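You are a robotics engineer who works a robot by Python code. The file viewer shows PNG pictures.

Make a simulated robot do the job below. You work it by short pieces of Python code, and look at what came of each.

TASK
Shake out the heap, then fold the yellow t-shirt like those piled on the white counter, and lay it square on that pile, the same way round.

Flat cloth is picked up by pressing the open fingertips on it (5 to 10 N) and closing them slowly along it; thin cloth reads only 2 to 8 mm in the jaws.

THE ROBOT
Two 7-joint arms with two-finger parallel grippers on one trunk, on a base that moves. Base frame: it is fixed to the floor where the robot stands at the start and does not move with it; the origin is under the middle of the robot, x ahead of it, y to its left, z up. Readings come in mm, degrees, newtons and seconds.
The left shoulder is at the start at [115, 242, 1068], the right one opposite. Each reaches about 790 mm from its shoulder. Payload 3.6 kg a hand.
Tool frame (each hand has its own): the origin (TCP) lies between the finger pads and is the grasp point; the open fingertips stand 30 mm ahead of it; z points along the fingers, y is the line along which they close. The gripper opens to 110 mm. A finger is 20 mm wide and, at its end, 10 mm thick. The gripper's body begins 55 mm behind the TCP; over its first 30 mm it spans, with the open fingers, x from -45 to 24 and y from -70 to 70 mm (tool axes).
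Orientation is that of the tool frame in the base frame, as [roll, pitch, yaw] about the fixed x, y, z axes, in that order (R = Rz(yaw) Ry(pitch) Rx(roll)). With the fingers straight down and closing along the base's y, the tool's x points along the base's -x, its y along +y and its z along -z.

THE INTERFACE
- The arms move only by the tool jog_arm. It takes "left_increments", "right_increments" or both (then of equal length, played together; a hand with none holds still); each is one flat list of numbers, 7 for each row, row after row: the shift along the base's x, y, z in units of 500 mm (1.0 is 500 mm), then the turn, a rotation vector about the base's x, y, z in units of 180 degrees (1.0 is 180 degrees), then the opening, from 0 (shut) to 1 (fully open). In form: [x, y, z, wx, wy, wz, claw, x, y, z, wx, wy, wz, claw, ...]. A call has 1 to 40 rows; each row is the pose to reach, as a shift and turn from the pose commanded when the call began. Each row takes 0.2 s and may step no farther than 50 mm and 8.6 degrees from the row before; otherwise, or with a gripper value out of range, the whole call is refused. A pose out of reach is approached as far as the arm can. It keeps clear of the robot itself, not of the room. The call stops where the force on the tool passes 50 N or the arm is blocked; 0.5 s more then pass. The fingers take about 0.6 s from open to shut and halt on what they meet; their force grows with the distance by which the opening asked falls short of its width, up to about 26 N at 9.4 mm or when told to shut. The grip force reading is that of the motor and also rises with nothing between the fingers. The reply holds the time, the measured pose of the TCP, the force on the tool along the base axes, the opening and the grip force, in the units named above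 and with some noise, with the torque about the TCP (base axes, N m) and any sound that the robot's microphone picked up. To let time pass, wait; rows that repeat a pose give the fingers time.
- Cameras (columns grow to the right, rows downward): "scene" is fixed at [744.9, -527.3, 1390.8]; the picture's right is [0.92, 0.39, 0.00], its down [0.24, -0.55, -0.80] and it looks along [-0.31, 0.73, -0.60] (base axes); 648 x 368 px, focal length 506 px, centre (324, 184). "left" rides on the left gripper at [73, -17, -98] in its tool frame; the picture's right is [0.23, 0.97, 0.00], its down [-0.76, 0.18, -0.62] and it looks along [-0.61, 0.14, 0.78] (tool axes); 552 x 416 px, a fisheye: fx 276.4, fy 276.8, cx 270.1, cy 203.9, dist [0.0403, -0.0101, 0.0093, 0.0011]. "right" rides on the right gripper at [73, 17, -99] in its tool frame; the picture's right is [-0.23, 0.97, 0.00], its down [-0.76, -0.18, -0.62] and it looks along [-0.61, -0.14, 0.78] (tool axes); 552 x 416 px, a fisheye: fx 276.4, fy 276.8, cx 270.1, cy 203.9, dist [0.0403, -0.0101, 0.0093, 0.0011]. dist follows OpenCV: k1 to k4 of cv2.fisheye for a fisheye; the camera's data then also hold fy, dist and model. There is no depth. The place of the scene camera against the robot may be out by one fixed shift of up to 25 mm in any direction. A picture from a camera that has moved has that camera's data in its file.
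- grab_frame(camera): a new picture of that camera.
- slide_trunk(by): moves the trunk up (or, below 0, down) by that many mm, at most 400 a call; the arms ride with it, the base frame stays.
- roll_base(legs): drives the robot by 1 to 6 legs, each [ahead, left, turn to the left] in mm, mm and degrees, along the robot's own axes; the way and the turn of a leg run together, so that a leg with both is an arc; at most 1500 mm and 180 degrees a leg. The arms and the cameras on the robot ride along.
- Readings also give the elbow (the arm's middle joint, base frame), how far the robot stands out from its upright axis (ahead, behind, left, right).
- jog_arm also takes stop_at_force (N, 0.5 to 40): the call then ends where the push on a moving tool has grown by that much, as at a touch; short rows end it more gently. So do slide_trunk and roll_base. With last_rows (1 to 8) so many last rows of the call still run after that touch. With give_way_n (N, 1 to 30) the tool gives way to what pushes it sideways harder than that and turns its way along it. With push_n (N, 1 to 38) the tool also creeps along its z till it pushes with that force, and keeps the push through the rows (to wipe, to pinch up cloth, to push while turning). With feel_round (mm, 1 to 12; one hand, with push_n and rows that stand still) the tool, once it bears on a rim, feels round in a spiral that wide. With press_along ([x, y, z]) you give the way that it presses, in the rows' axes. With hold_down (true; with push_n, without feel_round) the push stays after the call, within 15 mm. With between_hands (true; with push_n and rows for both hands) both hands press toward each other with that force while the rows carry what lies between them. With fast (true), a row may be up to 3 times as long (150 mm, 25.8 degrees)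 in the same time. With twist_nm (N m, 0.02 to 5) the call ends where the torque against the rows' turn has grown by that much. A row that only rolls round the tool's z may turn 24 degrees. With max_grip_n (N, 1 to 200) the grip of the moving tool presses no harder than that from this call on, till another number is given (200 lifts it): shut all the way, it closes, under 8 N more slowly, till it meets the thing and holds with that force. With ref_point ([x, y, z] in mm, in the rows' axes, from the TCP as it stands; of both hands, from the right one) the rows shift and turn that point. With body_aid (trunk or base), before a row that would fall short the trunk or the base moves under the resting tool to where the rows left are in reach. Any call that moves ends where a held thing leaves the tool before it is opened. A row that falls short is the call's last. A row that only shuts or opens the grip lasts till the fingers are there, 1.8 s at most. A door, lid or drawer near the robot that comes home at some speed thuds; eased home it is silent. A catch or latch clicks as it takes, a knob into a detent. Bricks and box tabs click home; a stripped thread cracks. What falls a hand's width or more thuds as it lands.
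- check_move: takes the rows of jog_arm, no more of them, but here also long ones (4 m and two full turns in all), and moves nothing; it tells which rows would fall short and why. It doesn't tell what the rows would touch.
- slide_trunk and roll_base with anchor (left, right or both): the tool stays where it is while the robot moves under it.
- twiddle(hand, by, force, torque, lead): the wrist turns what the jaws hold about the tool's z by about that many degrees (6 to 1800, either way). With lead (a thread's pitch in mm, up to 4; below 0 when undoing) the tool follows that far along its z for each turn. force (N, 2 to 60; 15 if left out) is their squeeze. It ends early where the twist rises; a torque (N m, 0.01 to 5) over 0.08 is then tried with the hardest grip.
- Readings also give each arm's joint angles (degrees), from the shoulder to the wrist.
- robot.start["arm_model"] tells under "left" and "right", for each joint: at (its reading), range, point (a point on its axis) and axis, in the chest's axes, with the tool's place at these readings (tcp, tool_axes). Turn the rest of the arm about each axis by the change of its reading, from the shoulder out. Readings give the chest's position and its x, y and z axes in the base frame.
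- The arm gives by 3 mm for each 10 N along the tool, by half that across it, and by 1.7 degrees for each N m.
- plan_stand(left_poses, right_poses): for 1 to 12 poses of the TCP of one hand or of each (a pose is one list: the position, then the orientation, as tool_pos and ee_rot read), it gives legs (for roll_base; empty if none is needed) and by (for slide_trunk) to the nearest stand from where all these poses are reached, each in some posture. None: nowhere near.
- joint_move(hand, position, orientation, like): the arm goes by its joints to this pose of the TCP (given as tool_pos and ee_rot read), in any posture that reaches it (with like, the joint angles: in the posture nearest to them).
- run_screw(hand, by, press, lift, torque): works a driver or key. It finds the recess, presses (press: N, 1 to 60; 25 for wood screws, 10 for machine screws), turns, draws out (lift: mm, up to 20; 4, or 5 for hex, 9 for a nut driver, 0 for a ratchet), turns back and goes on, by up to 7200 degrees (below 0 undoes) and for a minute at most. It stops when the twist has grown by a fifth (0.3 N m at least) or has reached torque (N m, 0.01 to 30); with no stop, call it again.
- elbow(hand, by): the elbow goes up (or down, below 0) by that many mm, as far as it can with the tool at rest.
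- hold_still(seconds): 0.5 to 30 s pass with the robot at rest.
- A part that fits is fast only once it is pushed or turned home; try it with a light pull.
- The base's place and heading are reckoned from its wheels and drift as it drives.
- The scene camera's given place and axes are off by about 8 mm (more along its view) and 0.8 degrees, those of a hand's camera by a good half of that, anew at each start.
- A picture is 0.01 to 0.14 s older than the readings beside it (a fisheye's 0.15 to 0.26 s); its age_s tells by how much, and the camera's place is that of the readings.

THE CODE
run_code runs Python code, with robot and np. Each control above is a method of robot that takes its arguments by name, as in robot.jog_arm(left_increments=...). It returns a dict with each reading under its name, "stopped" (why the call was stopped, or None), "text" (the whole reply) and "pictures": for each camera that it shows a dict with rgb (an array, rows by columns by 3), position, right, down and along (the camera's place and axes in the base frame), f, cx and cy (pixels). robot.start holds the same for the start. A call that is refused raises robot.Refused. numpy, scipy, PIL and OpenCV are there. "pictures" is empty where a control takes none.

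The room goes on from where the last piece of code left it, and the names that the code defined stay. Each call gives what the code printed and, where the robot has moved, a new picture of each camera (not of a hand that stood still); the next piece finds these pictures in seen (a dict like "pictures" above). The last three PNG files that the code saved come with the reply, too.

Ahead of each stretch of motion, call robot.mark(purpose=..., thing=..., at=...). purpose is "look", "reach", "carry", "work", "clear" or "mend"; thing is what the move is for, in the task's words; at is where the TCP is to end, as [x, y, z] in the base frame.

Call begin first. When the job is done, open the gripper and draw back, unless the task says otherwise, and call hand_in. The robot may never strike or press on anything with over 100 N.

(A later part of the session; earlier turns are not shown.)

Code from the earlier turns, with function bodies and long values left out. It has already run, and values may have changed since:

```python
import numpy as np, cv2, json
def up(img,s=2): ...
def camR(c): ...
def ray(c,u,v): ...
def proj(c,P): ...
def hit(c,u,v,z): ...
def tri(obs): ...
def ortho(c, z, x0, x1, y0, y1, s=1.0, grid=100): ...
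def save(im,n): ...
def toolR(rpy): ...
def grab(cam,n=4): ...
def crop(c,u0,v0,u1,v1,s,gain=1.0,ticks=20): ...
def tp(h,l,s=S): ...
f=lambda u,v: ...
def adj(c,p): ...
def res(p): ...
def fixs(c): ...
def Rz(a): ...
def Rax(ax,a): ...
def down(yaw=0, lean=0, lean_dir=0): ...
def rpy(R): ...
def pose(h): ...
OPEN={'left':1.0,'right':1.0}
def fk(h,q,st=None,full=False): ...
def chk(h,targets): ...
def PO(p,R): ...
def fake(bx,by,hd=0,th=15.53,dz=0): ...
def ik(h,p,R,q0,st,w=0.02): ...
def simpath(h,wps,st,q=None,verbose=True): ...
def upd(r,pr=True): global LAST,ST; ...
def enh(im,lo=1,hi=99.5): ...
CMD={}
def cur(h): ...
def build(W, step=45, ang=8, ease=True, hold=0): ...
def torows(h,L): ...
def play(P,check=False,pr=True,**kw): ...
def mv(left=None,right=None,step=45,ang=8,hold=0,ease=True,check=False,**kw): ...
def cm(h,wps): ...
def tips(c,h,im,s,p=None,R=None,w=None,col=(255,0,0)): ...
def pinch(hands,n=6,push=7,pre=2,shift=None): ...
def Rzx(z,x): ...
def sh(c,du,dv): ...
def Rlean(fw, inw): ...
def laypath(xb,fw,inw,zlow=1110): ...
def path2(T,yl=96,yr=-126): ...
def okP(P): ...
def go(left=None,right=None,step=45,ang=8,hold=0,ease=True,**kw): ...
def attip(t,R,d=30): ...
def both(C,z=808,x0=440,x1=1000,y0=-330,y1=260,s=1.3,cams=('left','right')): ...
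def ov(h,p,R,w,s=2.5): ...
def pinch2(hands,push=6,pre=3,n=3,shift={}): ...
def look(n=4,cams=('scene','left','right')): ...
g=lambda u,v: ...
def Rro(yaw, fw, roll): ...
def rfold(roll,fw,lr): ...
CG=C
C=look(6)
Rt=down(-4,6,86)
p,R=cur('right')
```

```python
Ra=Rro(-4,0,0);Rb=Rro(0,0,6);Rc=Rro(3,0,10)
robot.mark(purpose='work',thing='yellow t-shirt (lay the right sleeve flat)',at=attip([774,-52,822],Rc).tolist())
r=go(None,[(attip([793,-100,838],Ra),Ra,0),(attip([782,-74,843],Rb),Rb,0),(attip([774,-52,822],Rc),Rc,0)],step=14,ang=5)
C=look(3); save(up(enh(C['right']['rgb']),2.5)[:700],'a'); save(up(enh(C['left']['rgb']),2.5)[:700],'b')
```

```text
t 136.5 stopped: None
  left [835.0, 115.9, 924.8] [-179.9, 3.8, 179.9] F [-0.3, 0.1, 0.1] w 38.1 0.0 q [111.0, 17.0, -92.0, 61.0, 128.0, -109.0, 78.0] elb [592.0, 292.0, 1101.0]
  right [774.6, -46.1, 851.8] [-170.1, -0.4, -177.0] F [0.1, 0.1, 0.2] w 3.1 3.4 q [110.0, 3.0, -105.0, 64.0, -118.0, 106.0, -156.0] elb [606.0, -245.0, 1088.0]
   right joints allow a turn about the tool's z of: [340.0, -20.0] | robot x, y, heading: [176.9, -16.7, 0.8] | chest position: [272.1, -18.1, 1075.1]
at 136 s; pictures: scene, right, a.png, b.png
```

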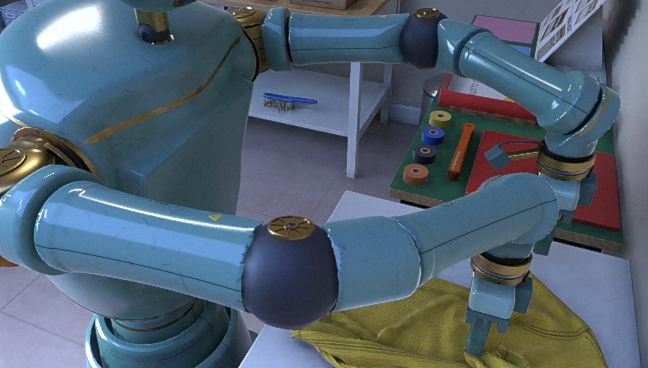

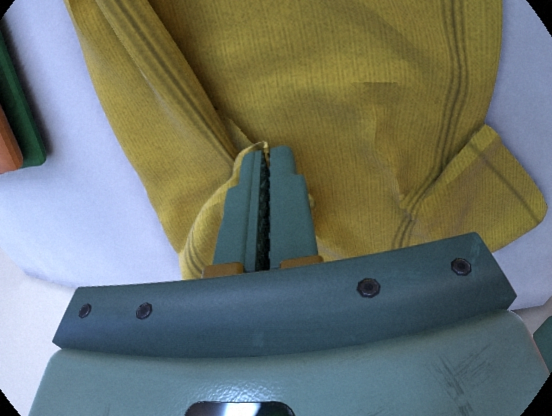

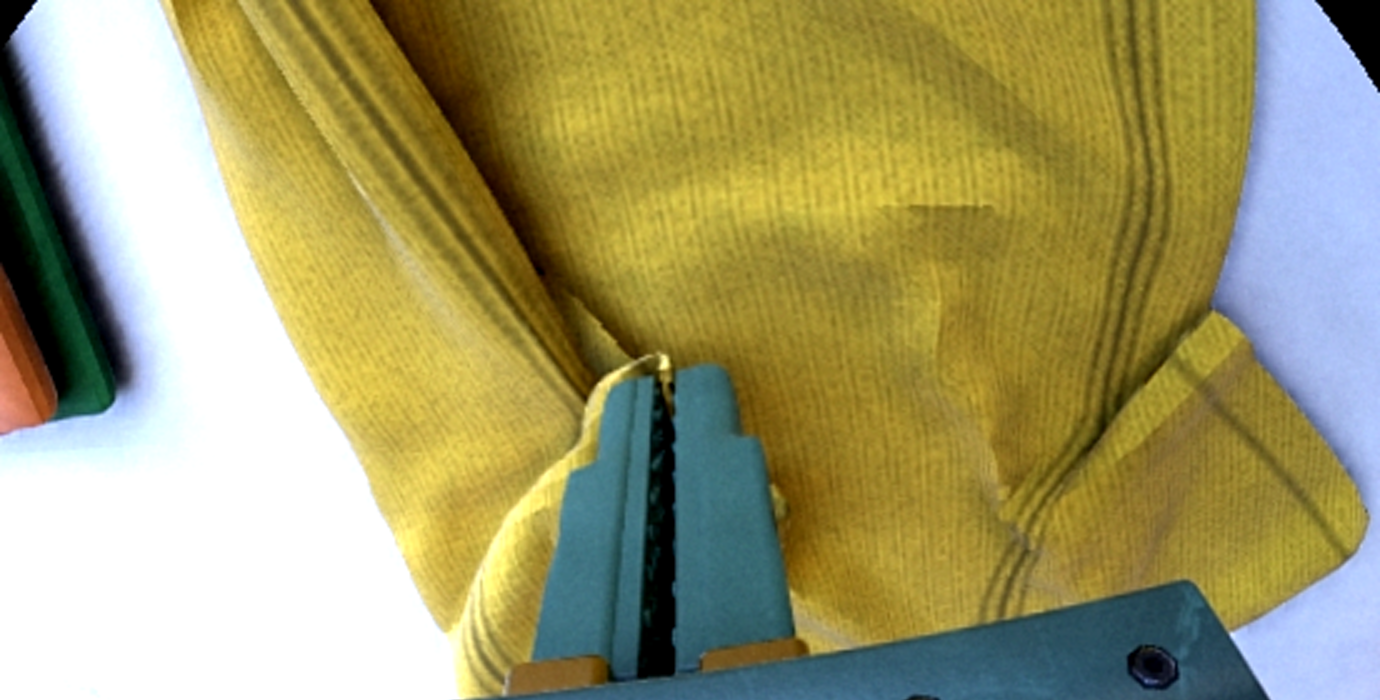

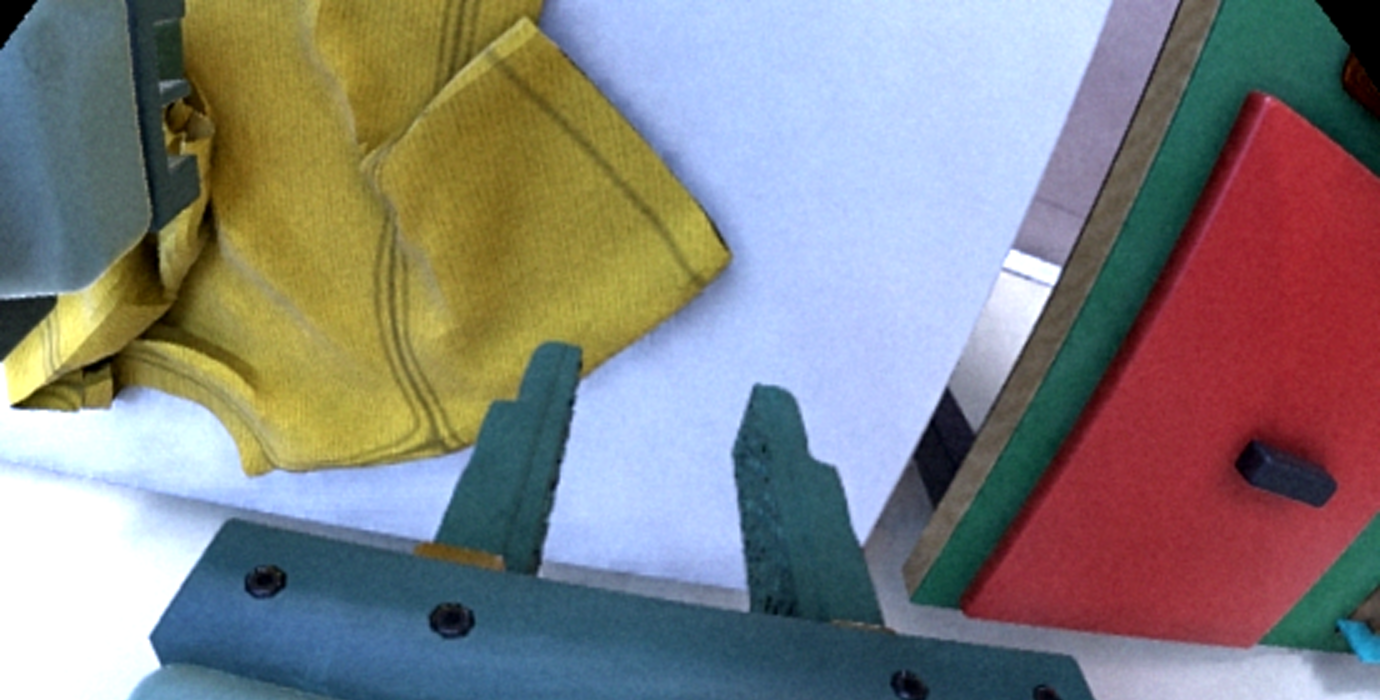

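```python
p,R=cur('right'); OPEN['right']=.16
P=build({'right':[(p+[-4,9,3],R,.2),(p+[-15,14,45],Rro(2,0,5),.25),([660,10,915],down(0),.3),([568,42,885],down(0),.33)]},35,7)
P['right']=[(p+[0,0,1],R,.16)]+P['right']
ok,t=okP(P); print(t)
if ok:
    robot.mark(purpose='reach',thing='yellow t-shirt (left side)',at=[568,42,885]); play(P)
    C=look(6); save(np.hstack([ortho(C['left'],812,730,990,-180,180,2.1,50),ortho(C['right'],808,490,750,-180,180,2.1,50)]),'a'); save(up(enh(C['right']['rgb']),2.5)[:700],'b')
```

```text
every row is in reach
t 138.9 stopped: None
  left [834.9, 115.8, 924.8] [-179.9, 3.8, 179.9] F [-0.2, -0.1, 0.0] w 38.1 0.0 q [112.0, 17.0, -92.0, 61.0, 128.0, -109.0, 78.0] elb [592.0, 292.0, 1101.0]
  right [568.3, 42.6, 884.9] [180.0, 0.0, -180.0] F [0.1, 0.0, 0.2] w 35.2 0.1 q [108.0, 3.0, -91.0, 106.0, -122.0, 107.0, -111.0] elb [607.0, -244.0, 1082.0]
   right joints allow a turn about the tool's z of: [310.0, -70.0] | robot x, y, heading: [176.9, -16.7, 0.8] | chest position: [272.3, -18.2, 1074.6]
at 139 s; pictures: scene, right, a.png, b.png
```

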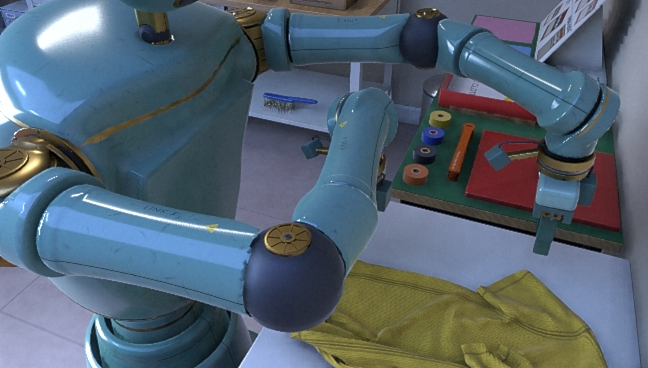

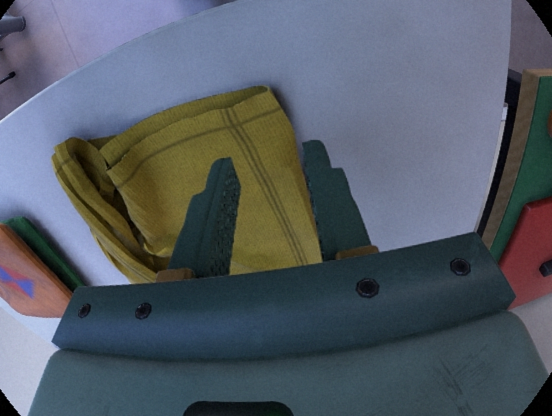

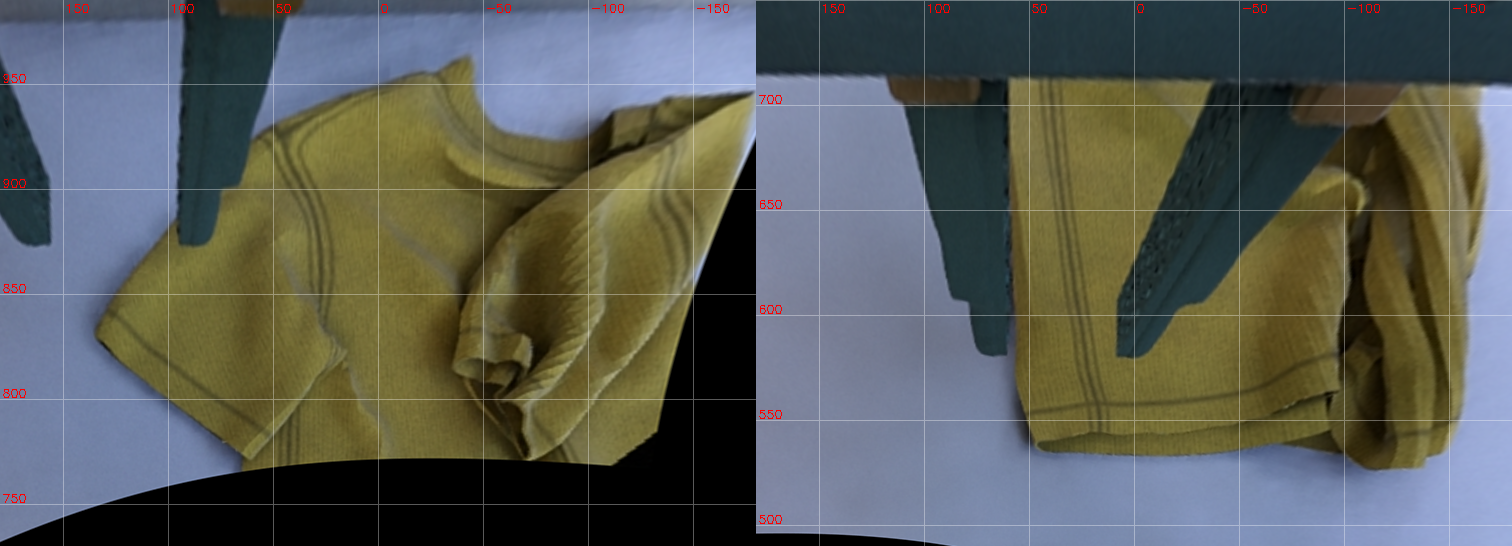

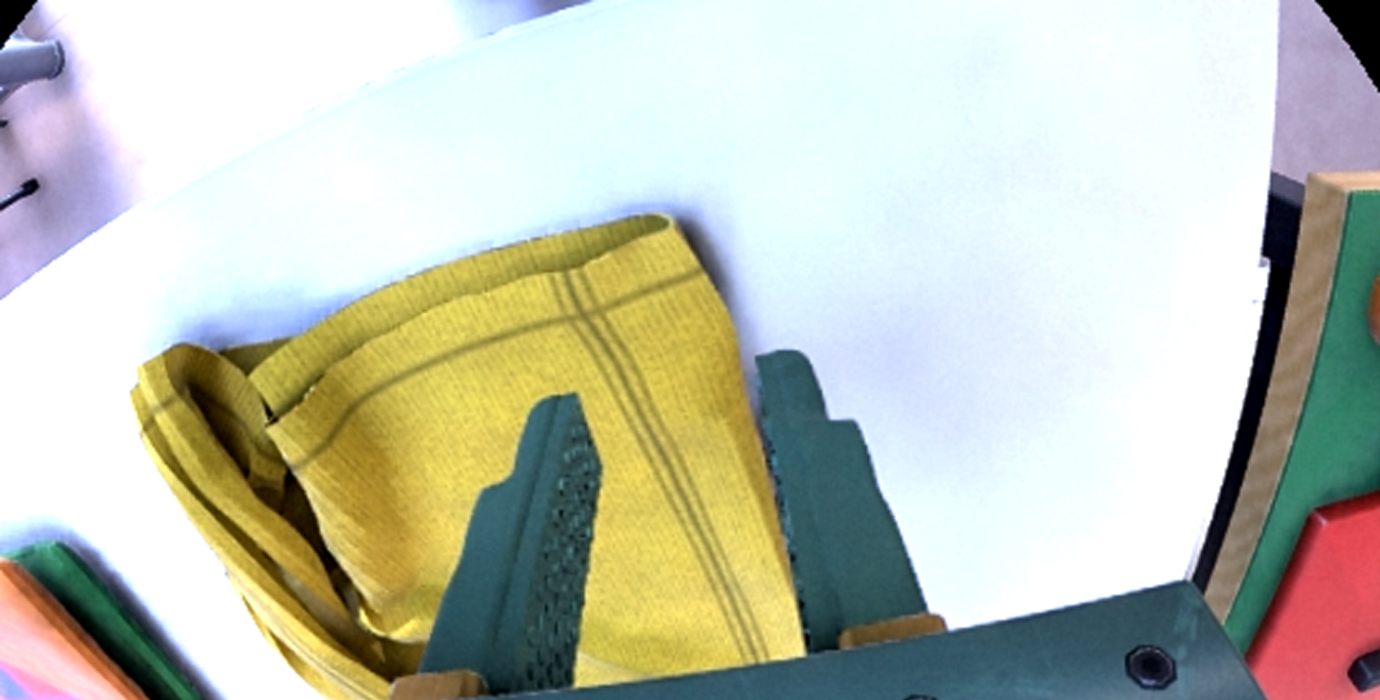

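```python
RL=down(-20,5.5,-110); RR=down(8,5.5,-82)
L=[(attip([847,104,840],RL),RL,.32),(attip([847,104,812],RL),RL,.32)]
Rr=[(attip([563,44,835],RR),RR,.27),(attip([563,44,811],RR),RR,.27)]
robot.mark(purpose='reach',thing='yellow t-shirt (left side)',at=L[-1][0].tolist())
go(L,Rr,step=18,ang=5)
C=look(2,('left','right')); save(np.hstack([crop(C['left'],170,60,370,260,3,1.3),crop(C['right'],170,60,370,260,3,1.3)]),'a')
```

```text
t 141.0 stopped: None
  left [848.3, 107.7, 841.7] [-174.4, -0.3, 160.1] F [-0.2, 0.2, 0.2] w 35.0 0.0 q [100.0, 11.0, -86.0, 45.0, 123.0, -106.0, 47.0] elb [598.0, 258.0, 1043.0]
  right [563.1, 47.3, 841.3] [-174.5, 0.0, -172.2] F [0.1, 0.2, 0.0] w 29.3 0.1 q [107.0, -2.0, -98.0, 102.0, -123.0, 106.0, -116.0] elb [604.0, -218.0, 1073.0]
   left joints allow a turn about the tool's z of: [220.0, -140.0] | right joints allow a turn about the tool's z of: [310.0, -60.0] | robot x, y, heading: [176.9, -16.7, 0.8] | chest position: [272.2, -18.3, 1074.6]
at 141 s; pictures: scene, right, left, a.png
```

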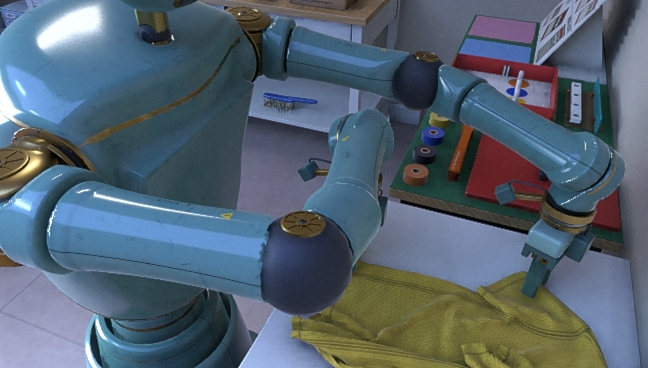

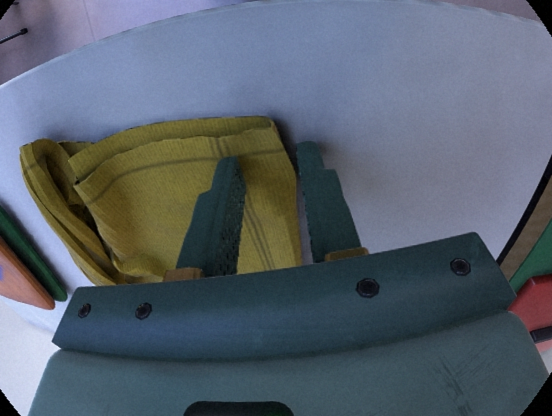

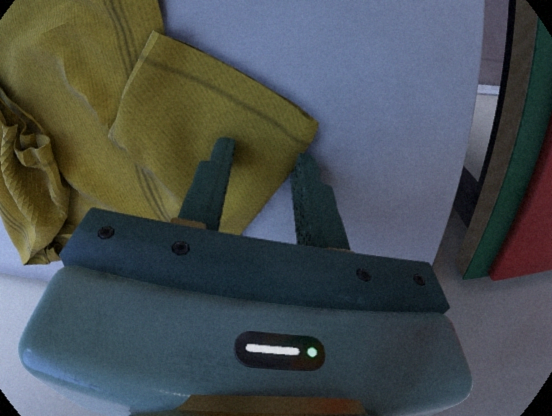

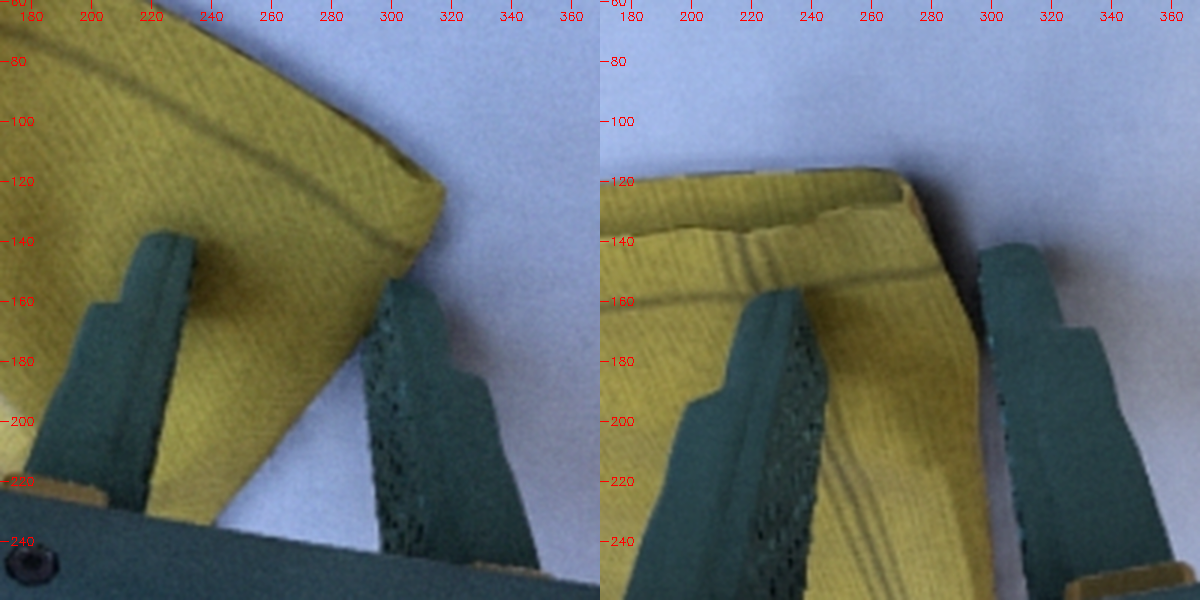

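```python
def pinch2(hands,push=7,pre=4,n=3,shift={},first={}):
    P={}
    for h in hands:
        p,R=cur(h); p=p+np.array(first.get(h,[0,0,0]),float); g=OPEN[h]; s=np.array(shift.get(h,[0,0,0]),float)
        P[h]=[(p,R,g)]*pre+[(p+s*(i+1)/n,R,g*(1-(i+1)/n)) for i in range(n)]+[(p+s,R,0)]
    r=play(P,push_n=push)
    for h in hands: CMD.pop(h,None)
    return r
robot.mark(purpose='work',thing='yellow t-shirt (left side)',at=[849,111,837])
pinch2(['left','right'],first={'left':[2,4,0]},shift={'left':[-2,-5,0],'right':[0,-3,0]},pre=5)
```

```text
t 143.1 stopped: None
  left [847.5, 105.8, 838.5] [-174.6, 0.1, 159.6] F [0.3, 0.3, 8.0] w 3.3 26.2 q [100.0, 11.0, -86.0, 45.0, 122.0, -105.0, 46.0] elb [598.0, 258.0, 1040.0]
  right [561.9, 43.8, 832.3] [-174.7, 0.2, -172.2] F [0.7, 1.4, 6.4] w 3.3 5.7 q [106.0, -1.0, -99.0, 103.0, -124.0, 104.0, -116.0] elb [605.0, -221.0, 1067.0]
   left joints allow a turn about the tool's z of: [220.0, -140.0] | right joints allow a turn about the tool's z of: [310.0, -60.0] | robot x, y, heading: [176.9, -16.7, 0.8] | chest position: [271.6, -18.2, 1074.9]
at 143 s; pictures: scene, right, left
```

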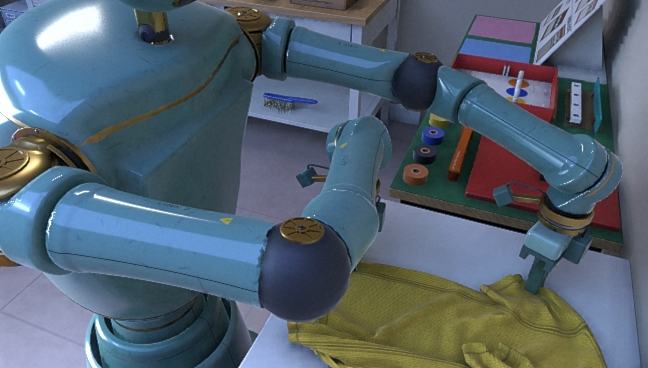

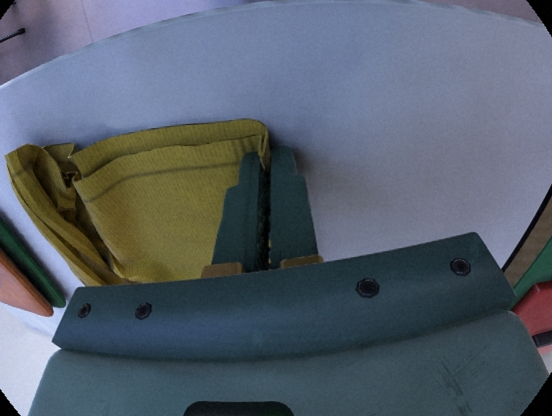

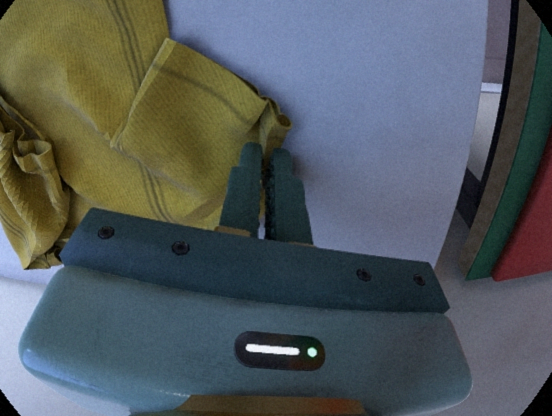

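```python
def lfold(roll,fw,rr):
    Ls=[Rro(-15,fw*.3,3),Rro(-3,fw*.6,-roll*.3),Rro(7,fw*.9,-roll*.7),Rro(14,fw,-roll)]
    L=[(attip(t,R),R,0) for t,R in zip([[848,80,858],[850,25,882],[850,-24,866],[849,-54,832]],Ls)]
    Rs=[Rro(6,0,2),Rro(3,0,-rr*.3),Rro(0,0,-rr*.7),Rro(-3,0,-rr)]
    Rr=[(attip(t,R),R,0) for t,R in zip([[560,38,815],[559,26,828],[559,13,827],[559,3,818]],Rs)]
    return L,Rr
for a in[(32,25,35),(25,25,35),(20,22,35),(15,22,35),(10,20,30),(0,20,30)]:
    L,Rr=lfold(*a); ok,t=okP(build({'left':L,'right':Rr},20,6)); print(a,t[:130])
    if ok: break
robot.mark(purpose='work',thing='yellow t-shirt (fold the left side in)',at=L[-1][0].tolist())
go(L,Rr,step=20,ang=6)
C=look(4); save(both(C),'a'); save(up(enh(C['left']['rgb']),2.5)[:700],'b')
```

```text
(32, 25, 35) left hand would fall short: row 12, 13 (row 12: joint 2 at its end (1 is at the shoulder); short by 14.0 mm and 2.0 degrees; the l
(25, 25, 35) every row is in reach
t 146.4 stopped: None
  left [836.7, -65.3, 853.9] [159.3, 28.4, -176.7] F [-0.1, 0.1, 0.3] w 3.1 25.7 q [98.0, -23.0, -90.0, 31.0, 84.0, -109.0, 99.0] elb [562.0, 77.0, 1035.0]
  right [559.6, -15.0, 840.6] [145.4, -1.7, 177.8] F [0.4, -0.6, 0.6] w 2.9 5.2 q [82.0, 35.0, -82.0, 130.0, -131.0, 74.0, -104.0] elb [548.0, -411.0, 968.0]
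   left joints allow a turn about the tool's z of: [270.0, -70.0] | right joints allow a turn about the tool's z of: [310.0, -170.0] | robot x, y, heading: [176.9, -16.7, 0.8] | chest position: [271.7, -18.4, 1075.9]
at 146 s; pictures: scene, right, left, a.png, b.png
```

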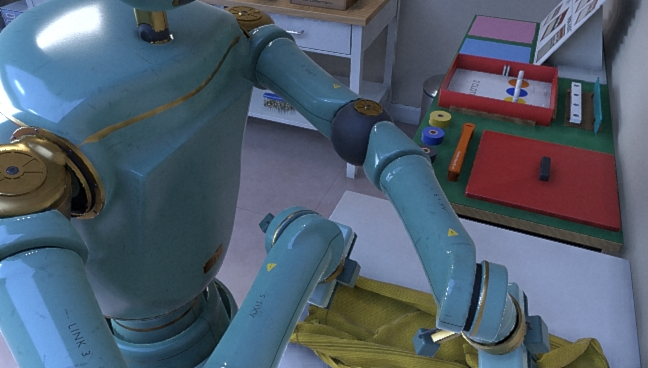

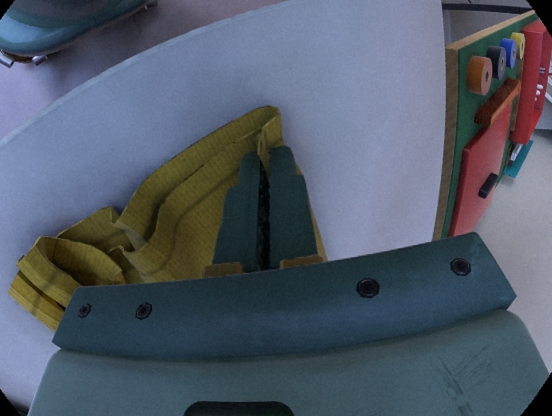

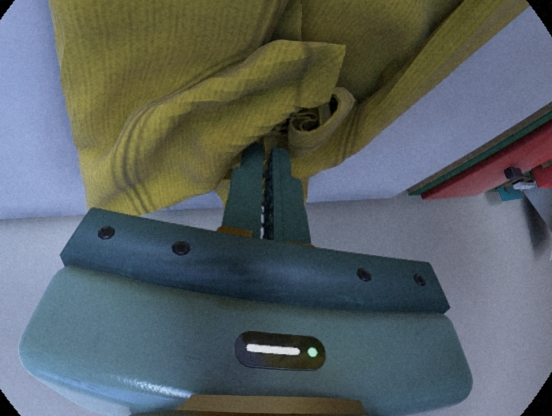

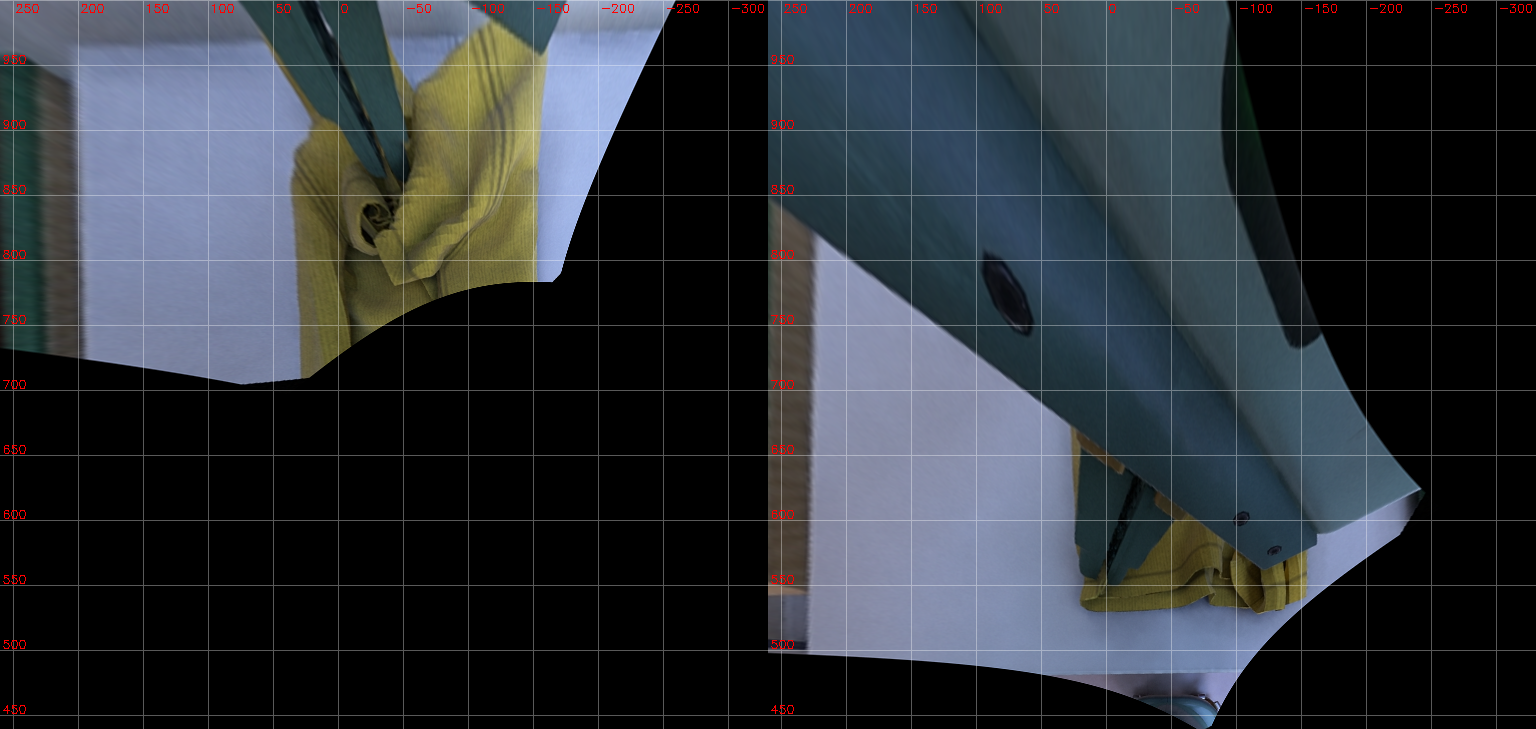

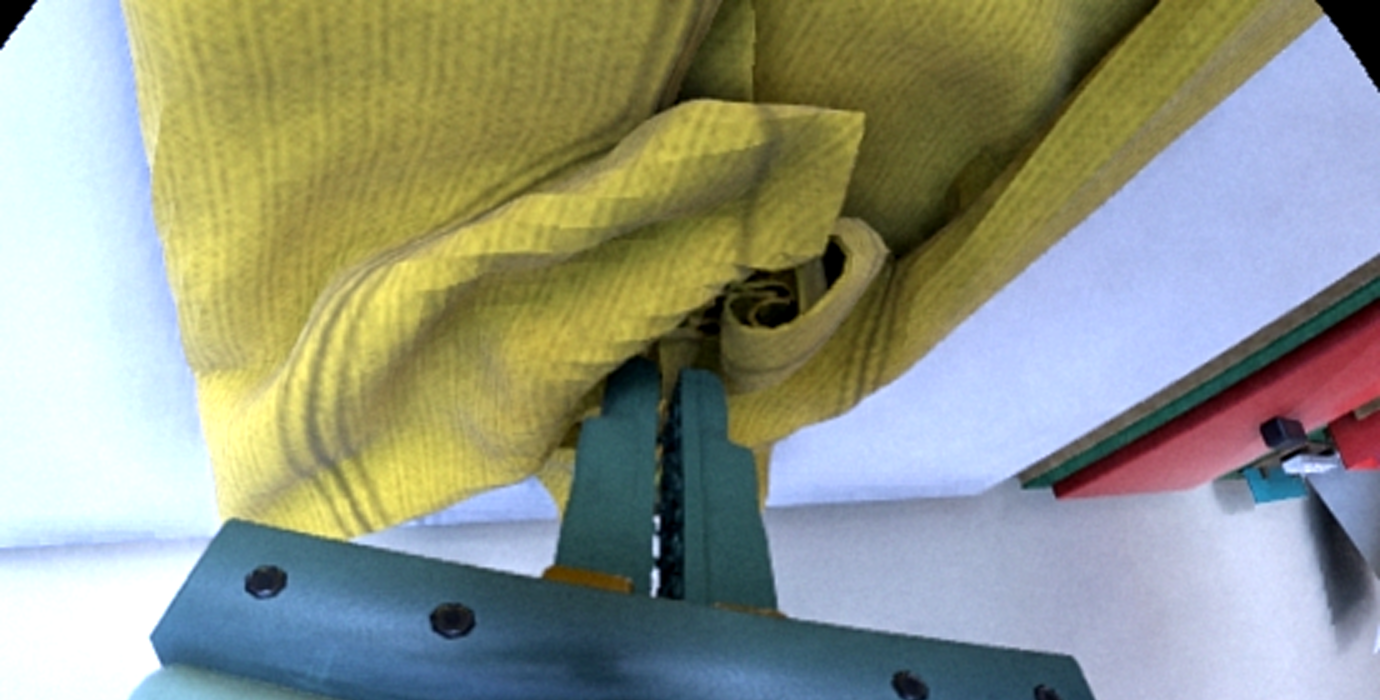

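```python
pl,Rl_=cur('left'); pr_,Rr_=cur('right')
pre={'left':[(pl+[0,0,1],Rl_,.2)],'right':[(pr_+[0,0,2],Rr_,.18)]}
OPEN.update(left=.2,right=.18)
Rl1=Rro(10,24,-18); Rl2=Rro(0,20,-8); Rr1=Rro(-3,0,-28)
P1=build({'left':[(pl+[-4,-10,7],Rl1,.22),(pl+[-30,-8,70],Rl2,.3)],'right':[(pr_+[0,-22,3],Rr_,.2),(pr_+[4,-50,55],Rr1,.3)]},16,5)
Pall={h:pre[h]+P1[h] for h in P1}; ok,t=okP(Pall); print(t)
if ok:
    robot.mark(purpose='clear',thing='yellow t-shirt',at=[610,-150,1010])
    play(Pall,pr=False)
    L=[([720,20,985],Rro(0,10,0),.6),([620,70,1010],down(0,4,0),.9)]
    Rr=[([585,-120,960],Rro(0,0,-12),.6),([600,-170,1010],down(0,4,0),.9)]
    go(L,Rr)
    C=look(6); save(both(C),'a'); save(ortho(C['scene'],808,440,1000,-300,300,1.5,50),'b')
```

```text
every row is in reach
t 150.4 stopped: None
  left [620.1, 69.1, 1009.4] [179.9, 3.9, 179.9] F [0.1, -0.1, 0.1] w 99.2 0.1 q [118.0, 28.0, -80.0, 114.0, 147.0, -124.0, 130.0] elb [566.0, 349.0, 1141.0]
  right [600.7, -171.1, 1007.6] [-179.9, 3.7, -180.0] F [-0.2, 0.0, 0.0] w 98.8 0.0 q [125.0, 44.0, -86.0, 124.0, -112.0, 118.0, -137.0] elb [527.0, -451.0, 1156.0]
   left joints allow a turn about the tool's z of: [330.0, -100.0] | right joints allow a turn about the tool's z of: [330.0, -30.0] | robot x, y, heading: [176.9, -16.7, 0.8] | chest position: [272.1, -18.3, 1075.5]
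at 150 s; pictures: scene, right, left, a.png, b.png
```

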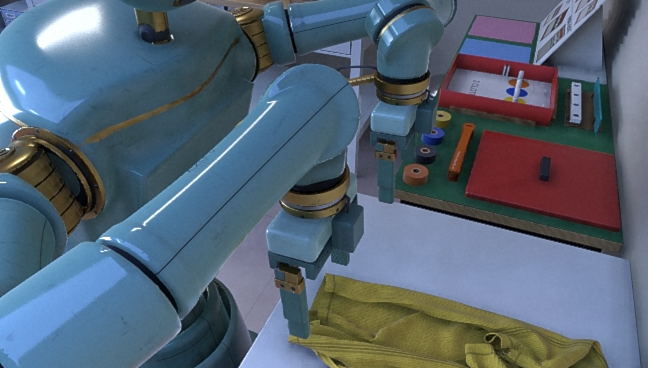

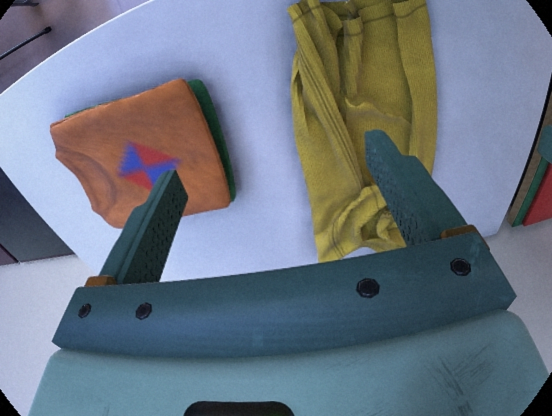

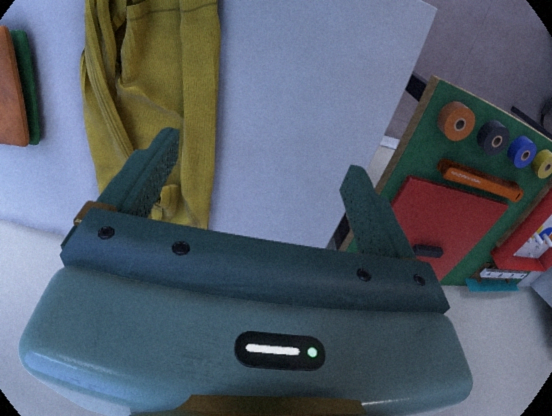

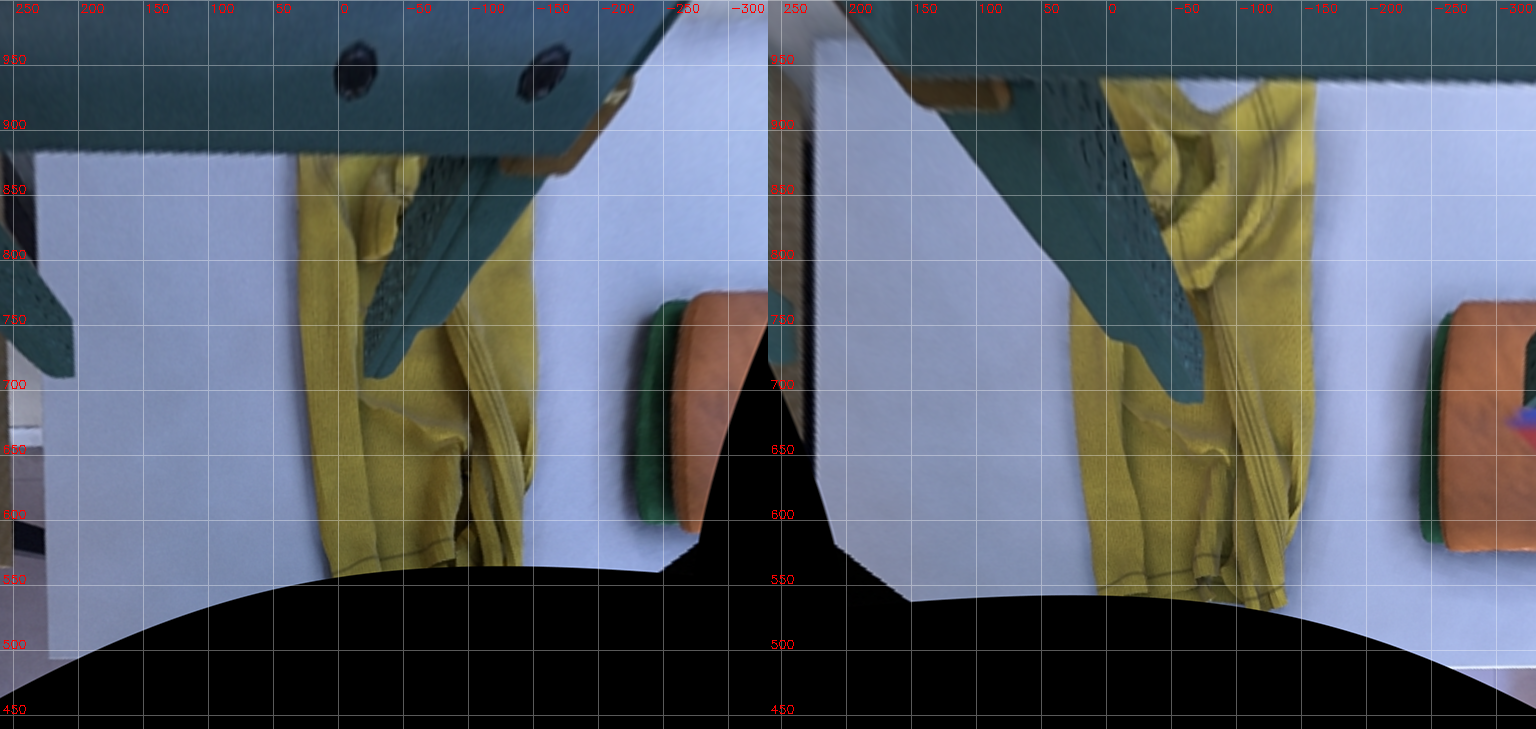

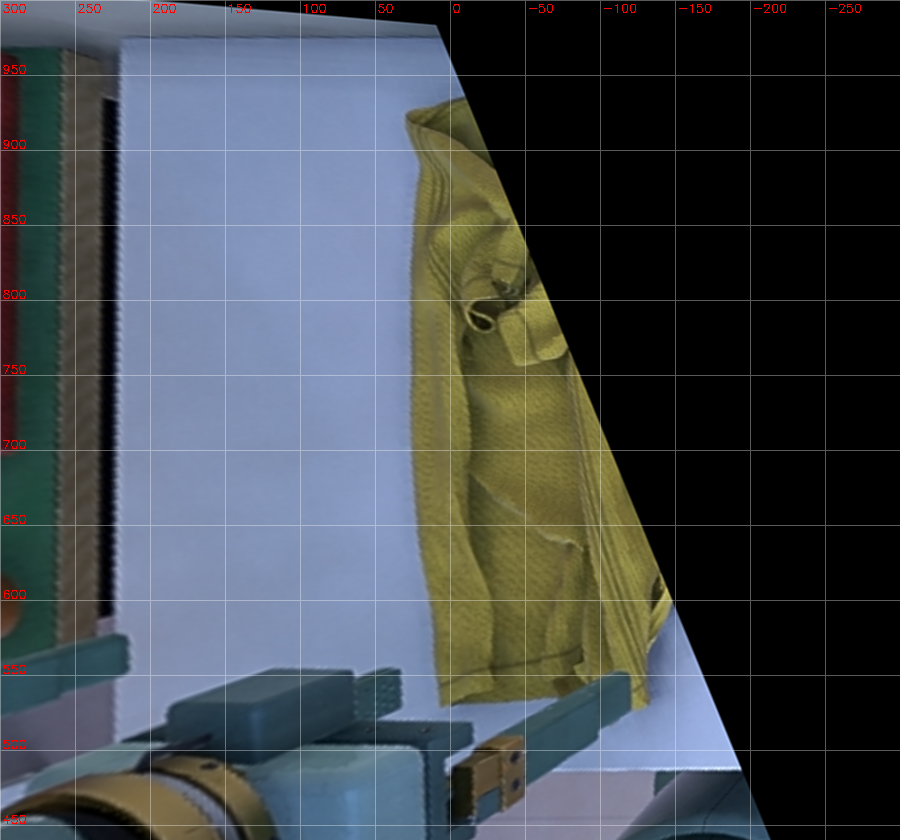

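```python
C=look(10); CH=C
save(enh(crop(C['right'],280,0,450,270,4)),'a'); save(enh(crop(C['left'],70,0,235,235,4)),'b'); save(enh(crop(C['scene'],280,265,620,368,4)),'c')
```

```text
at 150 s; pictures: a.png, b.png, c.png
```

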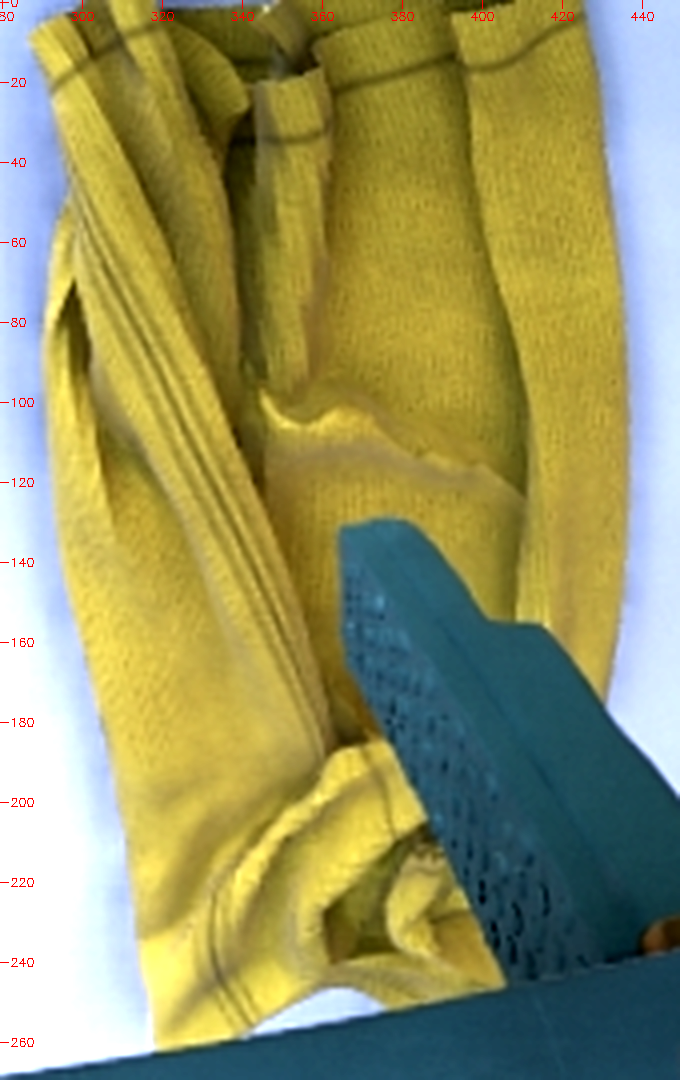

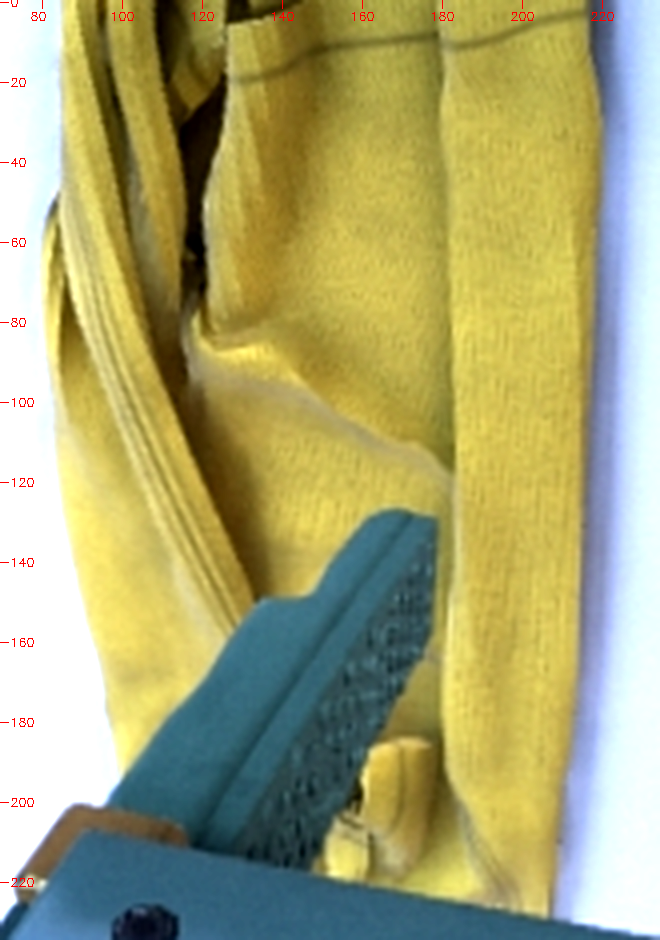

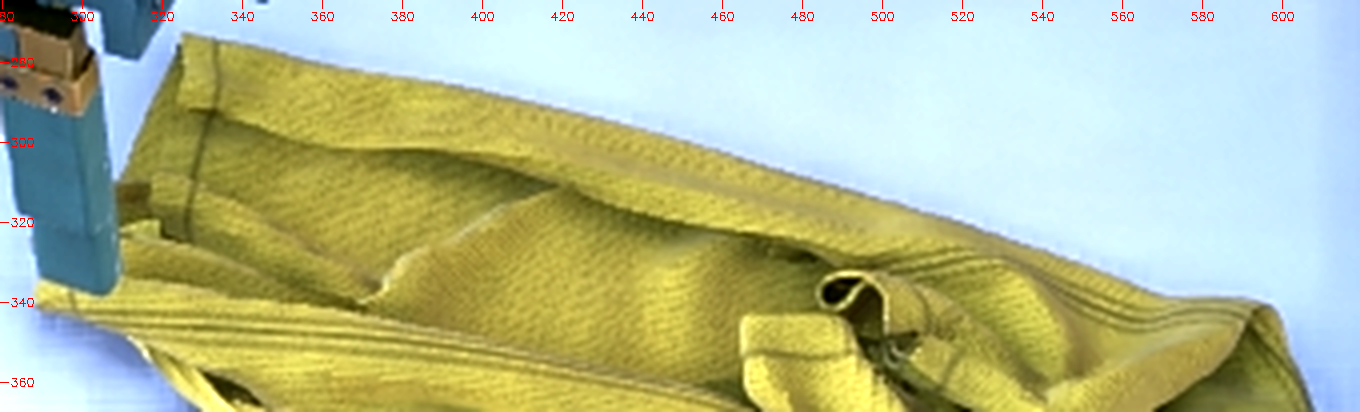

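```python
def hfold(vl,vr,yl=-12,yr=-115):
    T=[(547,870,10,13),(547,812,10,13),(580,880,6,8),(650,945,4,4),(735,965,5,5),(820,925,8,8),(872,838,10,10)]
    L=[(attip([x,yl,z],Rro(-90,a,vl)),Rro(-90,a,vl),.32) for x,z,a,b in T]
    Rr=[(attip([x,yr,z],Rro(-90,b,-vr)),Rro(-90,b,-vr),.32) for x,z,a,b in T]
    return L,Rr
for v in[(12,12),(15,15),(15,20),(20,20),(12,25)]:
    L,Rr=hfold(*v); print(v,okP(build({'left':L,'right':Rr},40,8))[1][:200])
```

```text
(12, 12) right hand would fall short: row 11, 12, 13, 14 (row 11: joint 4 at its end (1 is at the shoulder); short by 9.0 mm and 4.0 degrees; another posture of the arm reaches the last pose; with body_aid the
(15, 15) right hand would fall short: row 11, 12, 13, 14 (row 11: joint 4 at its end (1 is at the shoulder); short by 16.0 mm and 8.0 degrees; another posture of the arm reaches the last pose; with body_aid th
(15, 20) right hand would fall short: row 10, 11, 12, 13, 14 (row 10: joint 4 at its end (1 is at the shoulder); short by 5.0 mm and 3.0 degrees; another posture of the arm reaches the last pose; with body_aid
(20, 20) right hand would fall short: row 10, 11, 12, 13, 14 (row 10: joint 4 at its end (1 is at the shoulder); short by 5.0 mm and 3.0 degrees; another posture of the arm reaches the last pose; with body_aid
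(12, 25) right hand would fall short: row 11, 12, 13, 14, 15 (row 11: joint 4 at its end (1 is at the shoulder); short by 15.0 mm and 8.0 degrees; another posture of the arm reaches the last pose; with body_ai
at 150 s; pictures: scene
```

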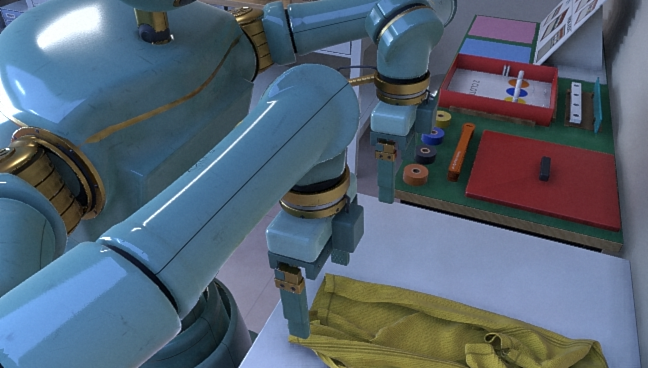

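```python
def hfold(vl,vr,fr,yl=-12,yr=-115):
    T=[(547,870,9,fr),(547,812,9,fr),(580,880,6,6),(650,945,4,4),(735,965,5,5),(820,925,8,8),(872,838,10,10)]
    L=[(attip([x,yl,z],Rro(-90,a,vl)),Rro(-90,a,vl),.32) for x,z,a,b in T]
    Rr=[(attip([x,yr,z],Rro(-90,b,-vr)),Rro(-90,b,-vr),.32) for x,z,a,b in T]
    return L,Rr
for v in[(15,8,10),(20,5,10),(15,12,8),(20,10,8),(15,5,8),(12,8,8),(20,0,10),(25,0,12)]:
    L,Rr=hfold(*v); print(v,okP(build({'left':L,'right':Rr},40,8))[1][:160])
```

```text
(15, 8, 10) every row is in reach
(20, 5, 10) every row is in reach
(15, 12, 8) every row is in reach
(20, 10, 8) every row is in reach
(15, 5, 8) every row is in reach
(12, 8, 8) every row is in reach
(20, 0, 10) every row is in reach
(25, 0, 12) every row is in reach
at 150 s; pictures: scene
```

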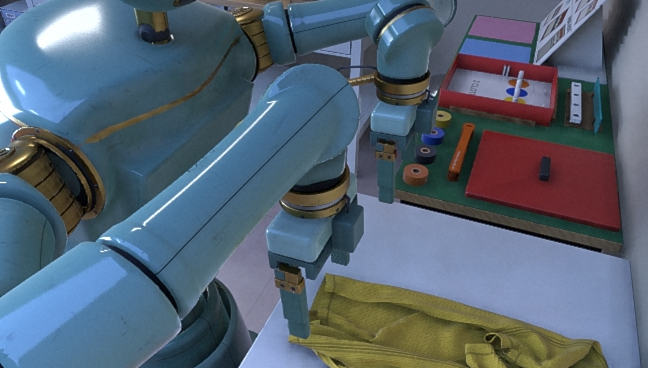

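```python
RL=Rro(-90,8,18); RR=Rro(-90,9,-10)
L=[([590,45,950],Rro(-50,6,9),.6),(attip([547,-10,860],RL),RL,.34)]
Rr=[([580,-150,950],Rro(-50,6,-5),.6),(attip([545,-117,860],RR),RR,.36)]
robot.mark(purpose='reach',thing='yellow t-shirt (hem)',at=L[-1][0].tolist())
go(L,Rr)
C=look(6); save(both(C,808,480,700,-190,70,2.8),'a'); save(np.vstack([up(enh(C['left']['rgb']),2)[:540],up(enh(C['right']['rgb']),2)[:540]]),'b')
```

```text
t 154.4 stopped: None
  left [543.1, -1.3, 886.5] [172.0, 17.6, 90.1] F [-0.2, 0.0, 0.1] w 37.4 0.0 q [72.0, 18.0, -62.0, 135.0, 116.0, -136.0, 62.0] elb [550.0, 301.0, 917.0]
  right [541.8, -121.3, 889.5] [171.3, -9.7, 90.1] F [0.1, -0.2, 0.2] w 38.7 0.2 q [95.0, 40.0, -78.0, 144.0, -138.0, 112.0, -24.0] elb [549.0, -436.0, 1029.0]
   left joints allow a turn about the tool's z of: [250.0, -120.0] | right joints allow a turn about the tool's z of: [220.0, -170.0] | robot x, y, heading: [176.9, -16.7, 0.8] | chest position: [272.1, -18.2, 1075.2]
at 154 s; pictures: scene, right, left, a.png, b.png
```

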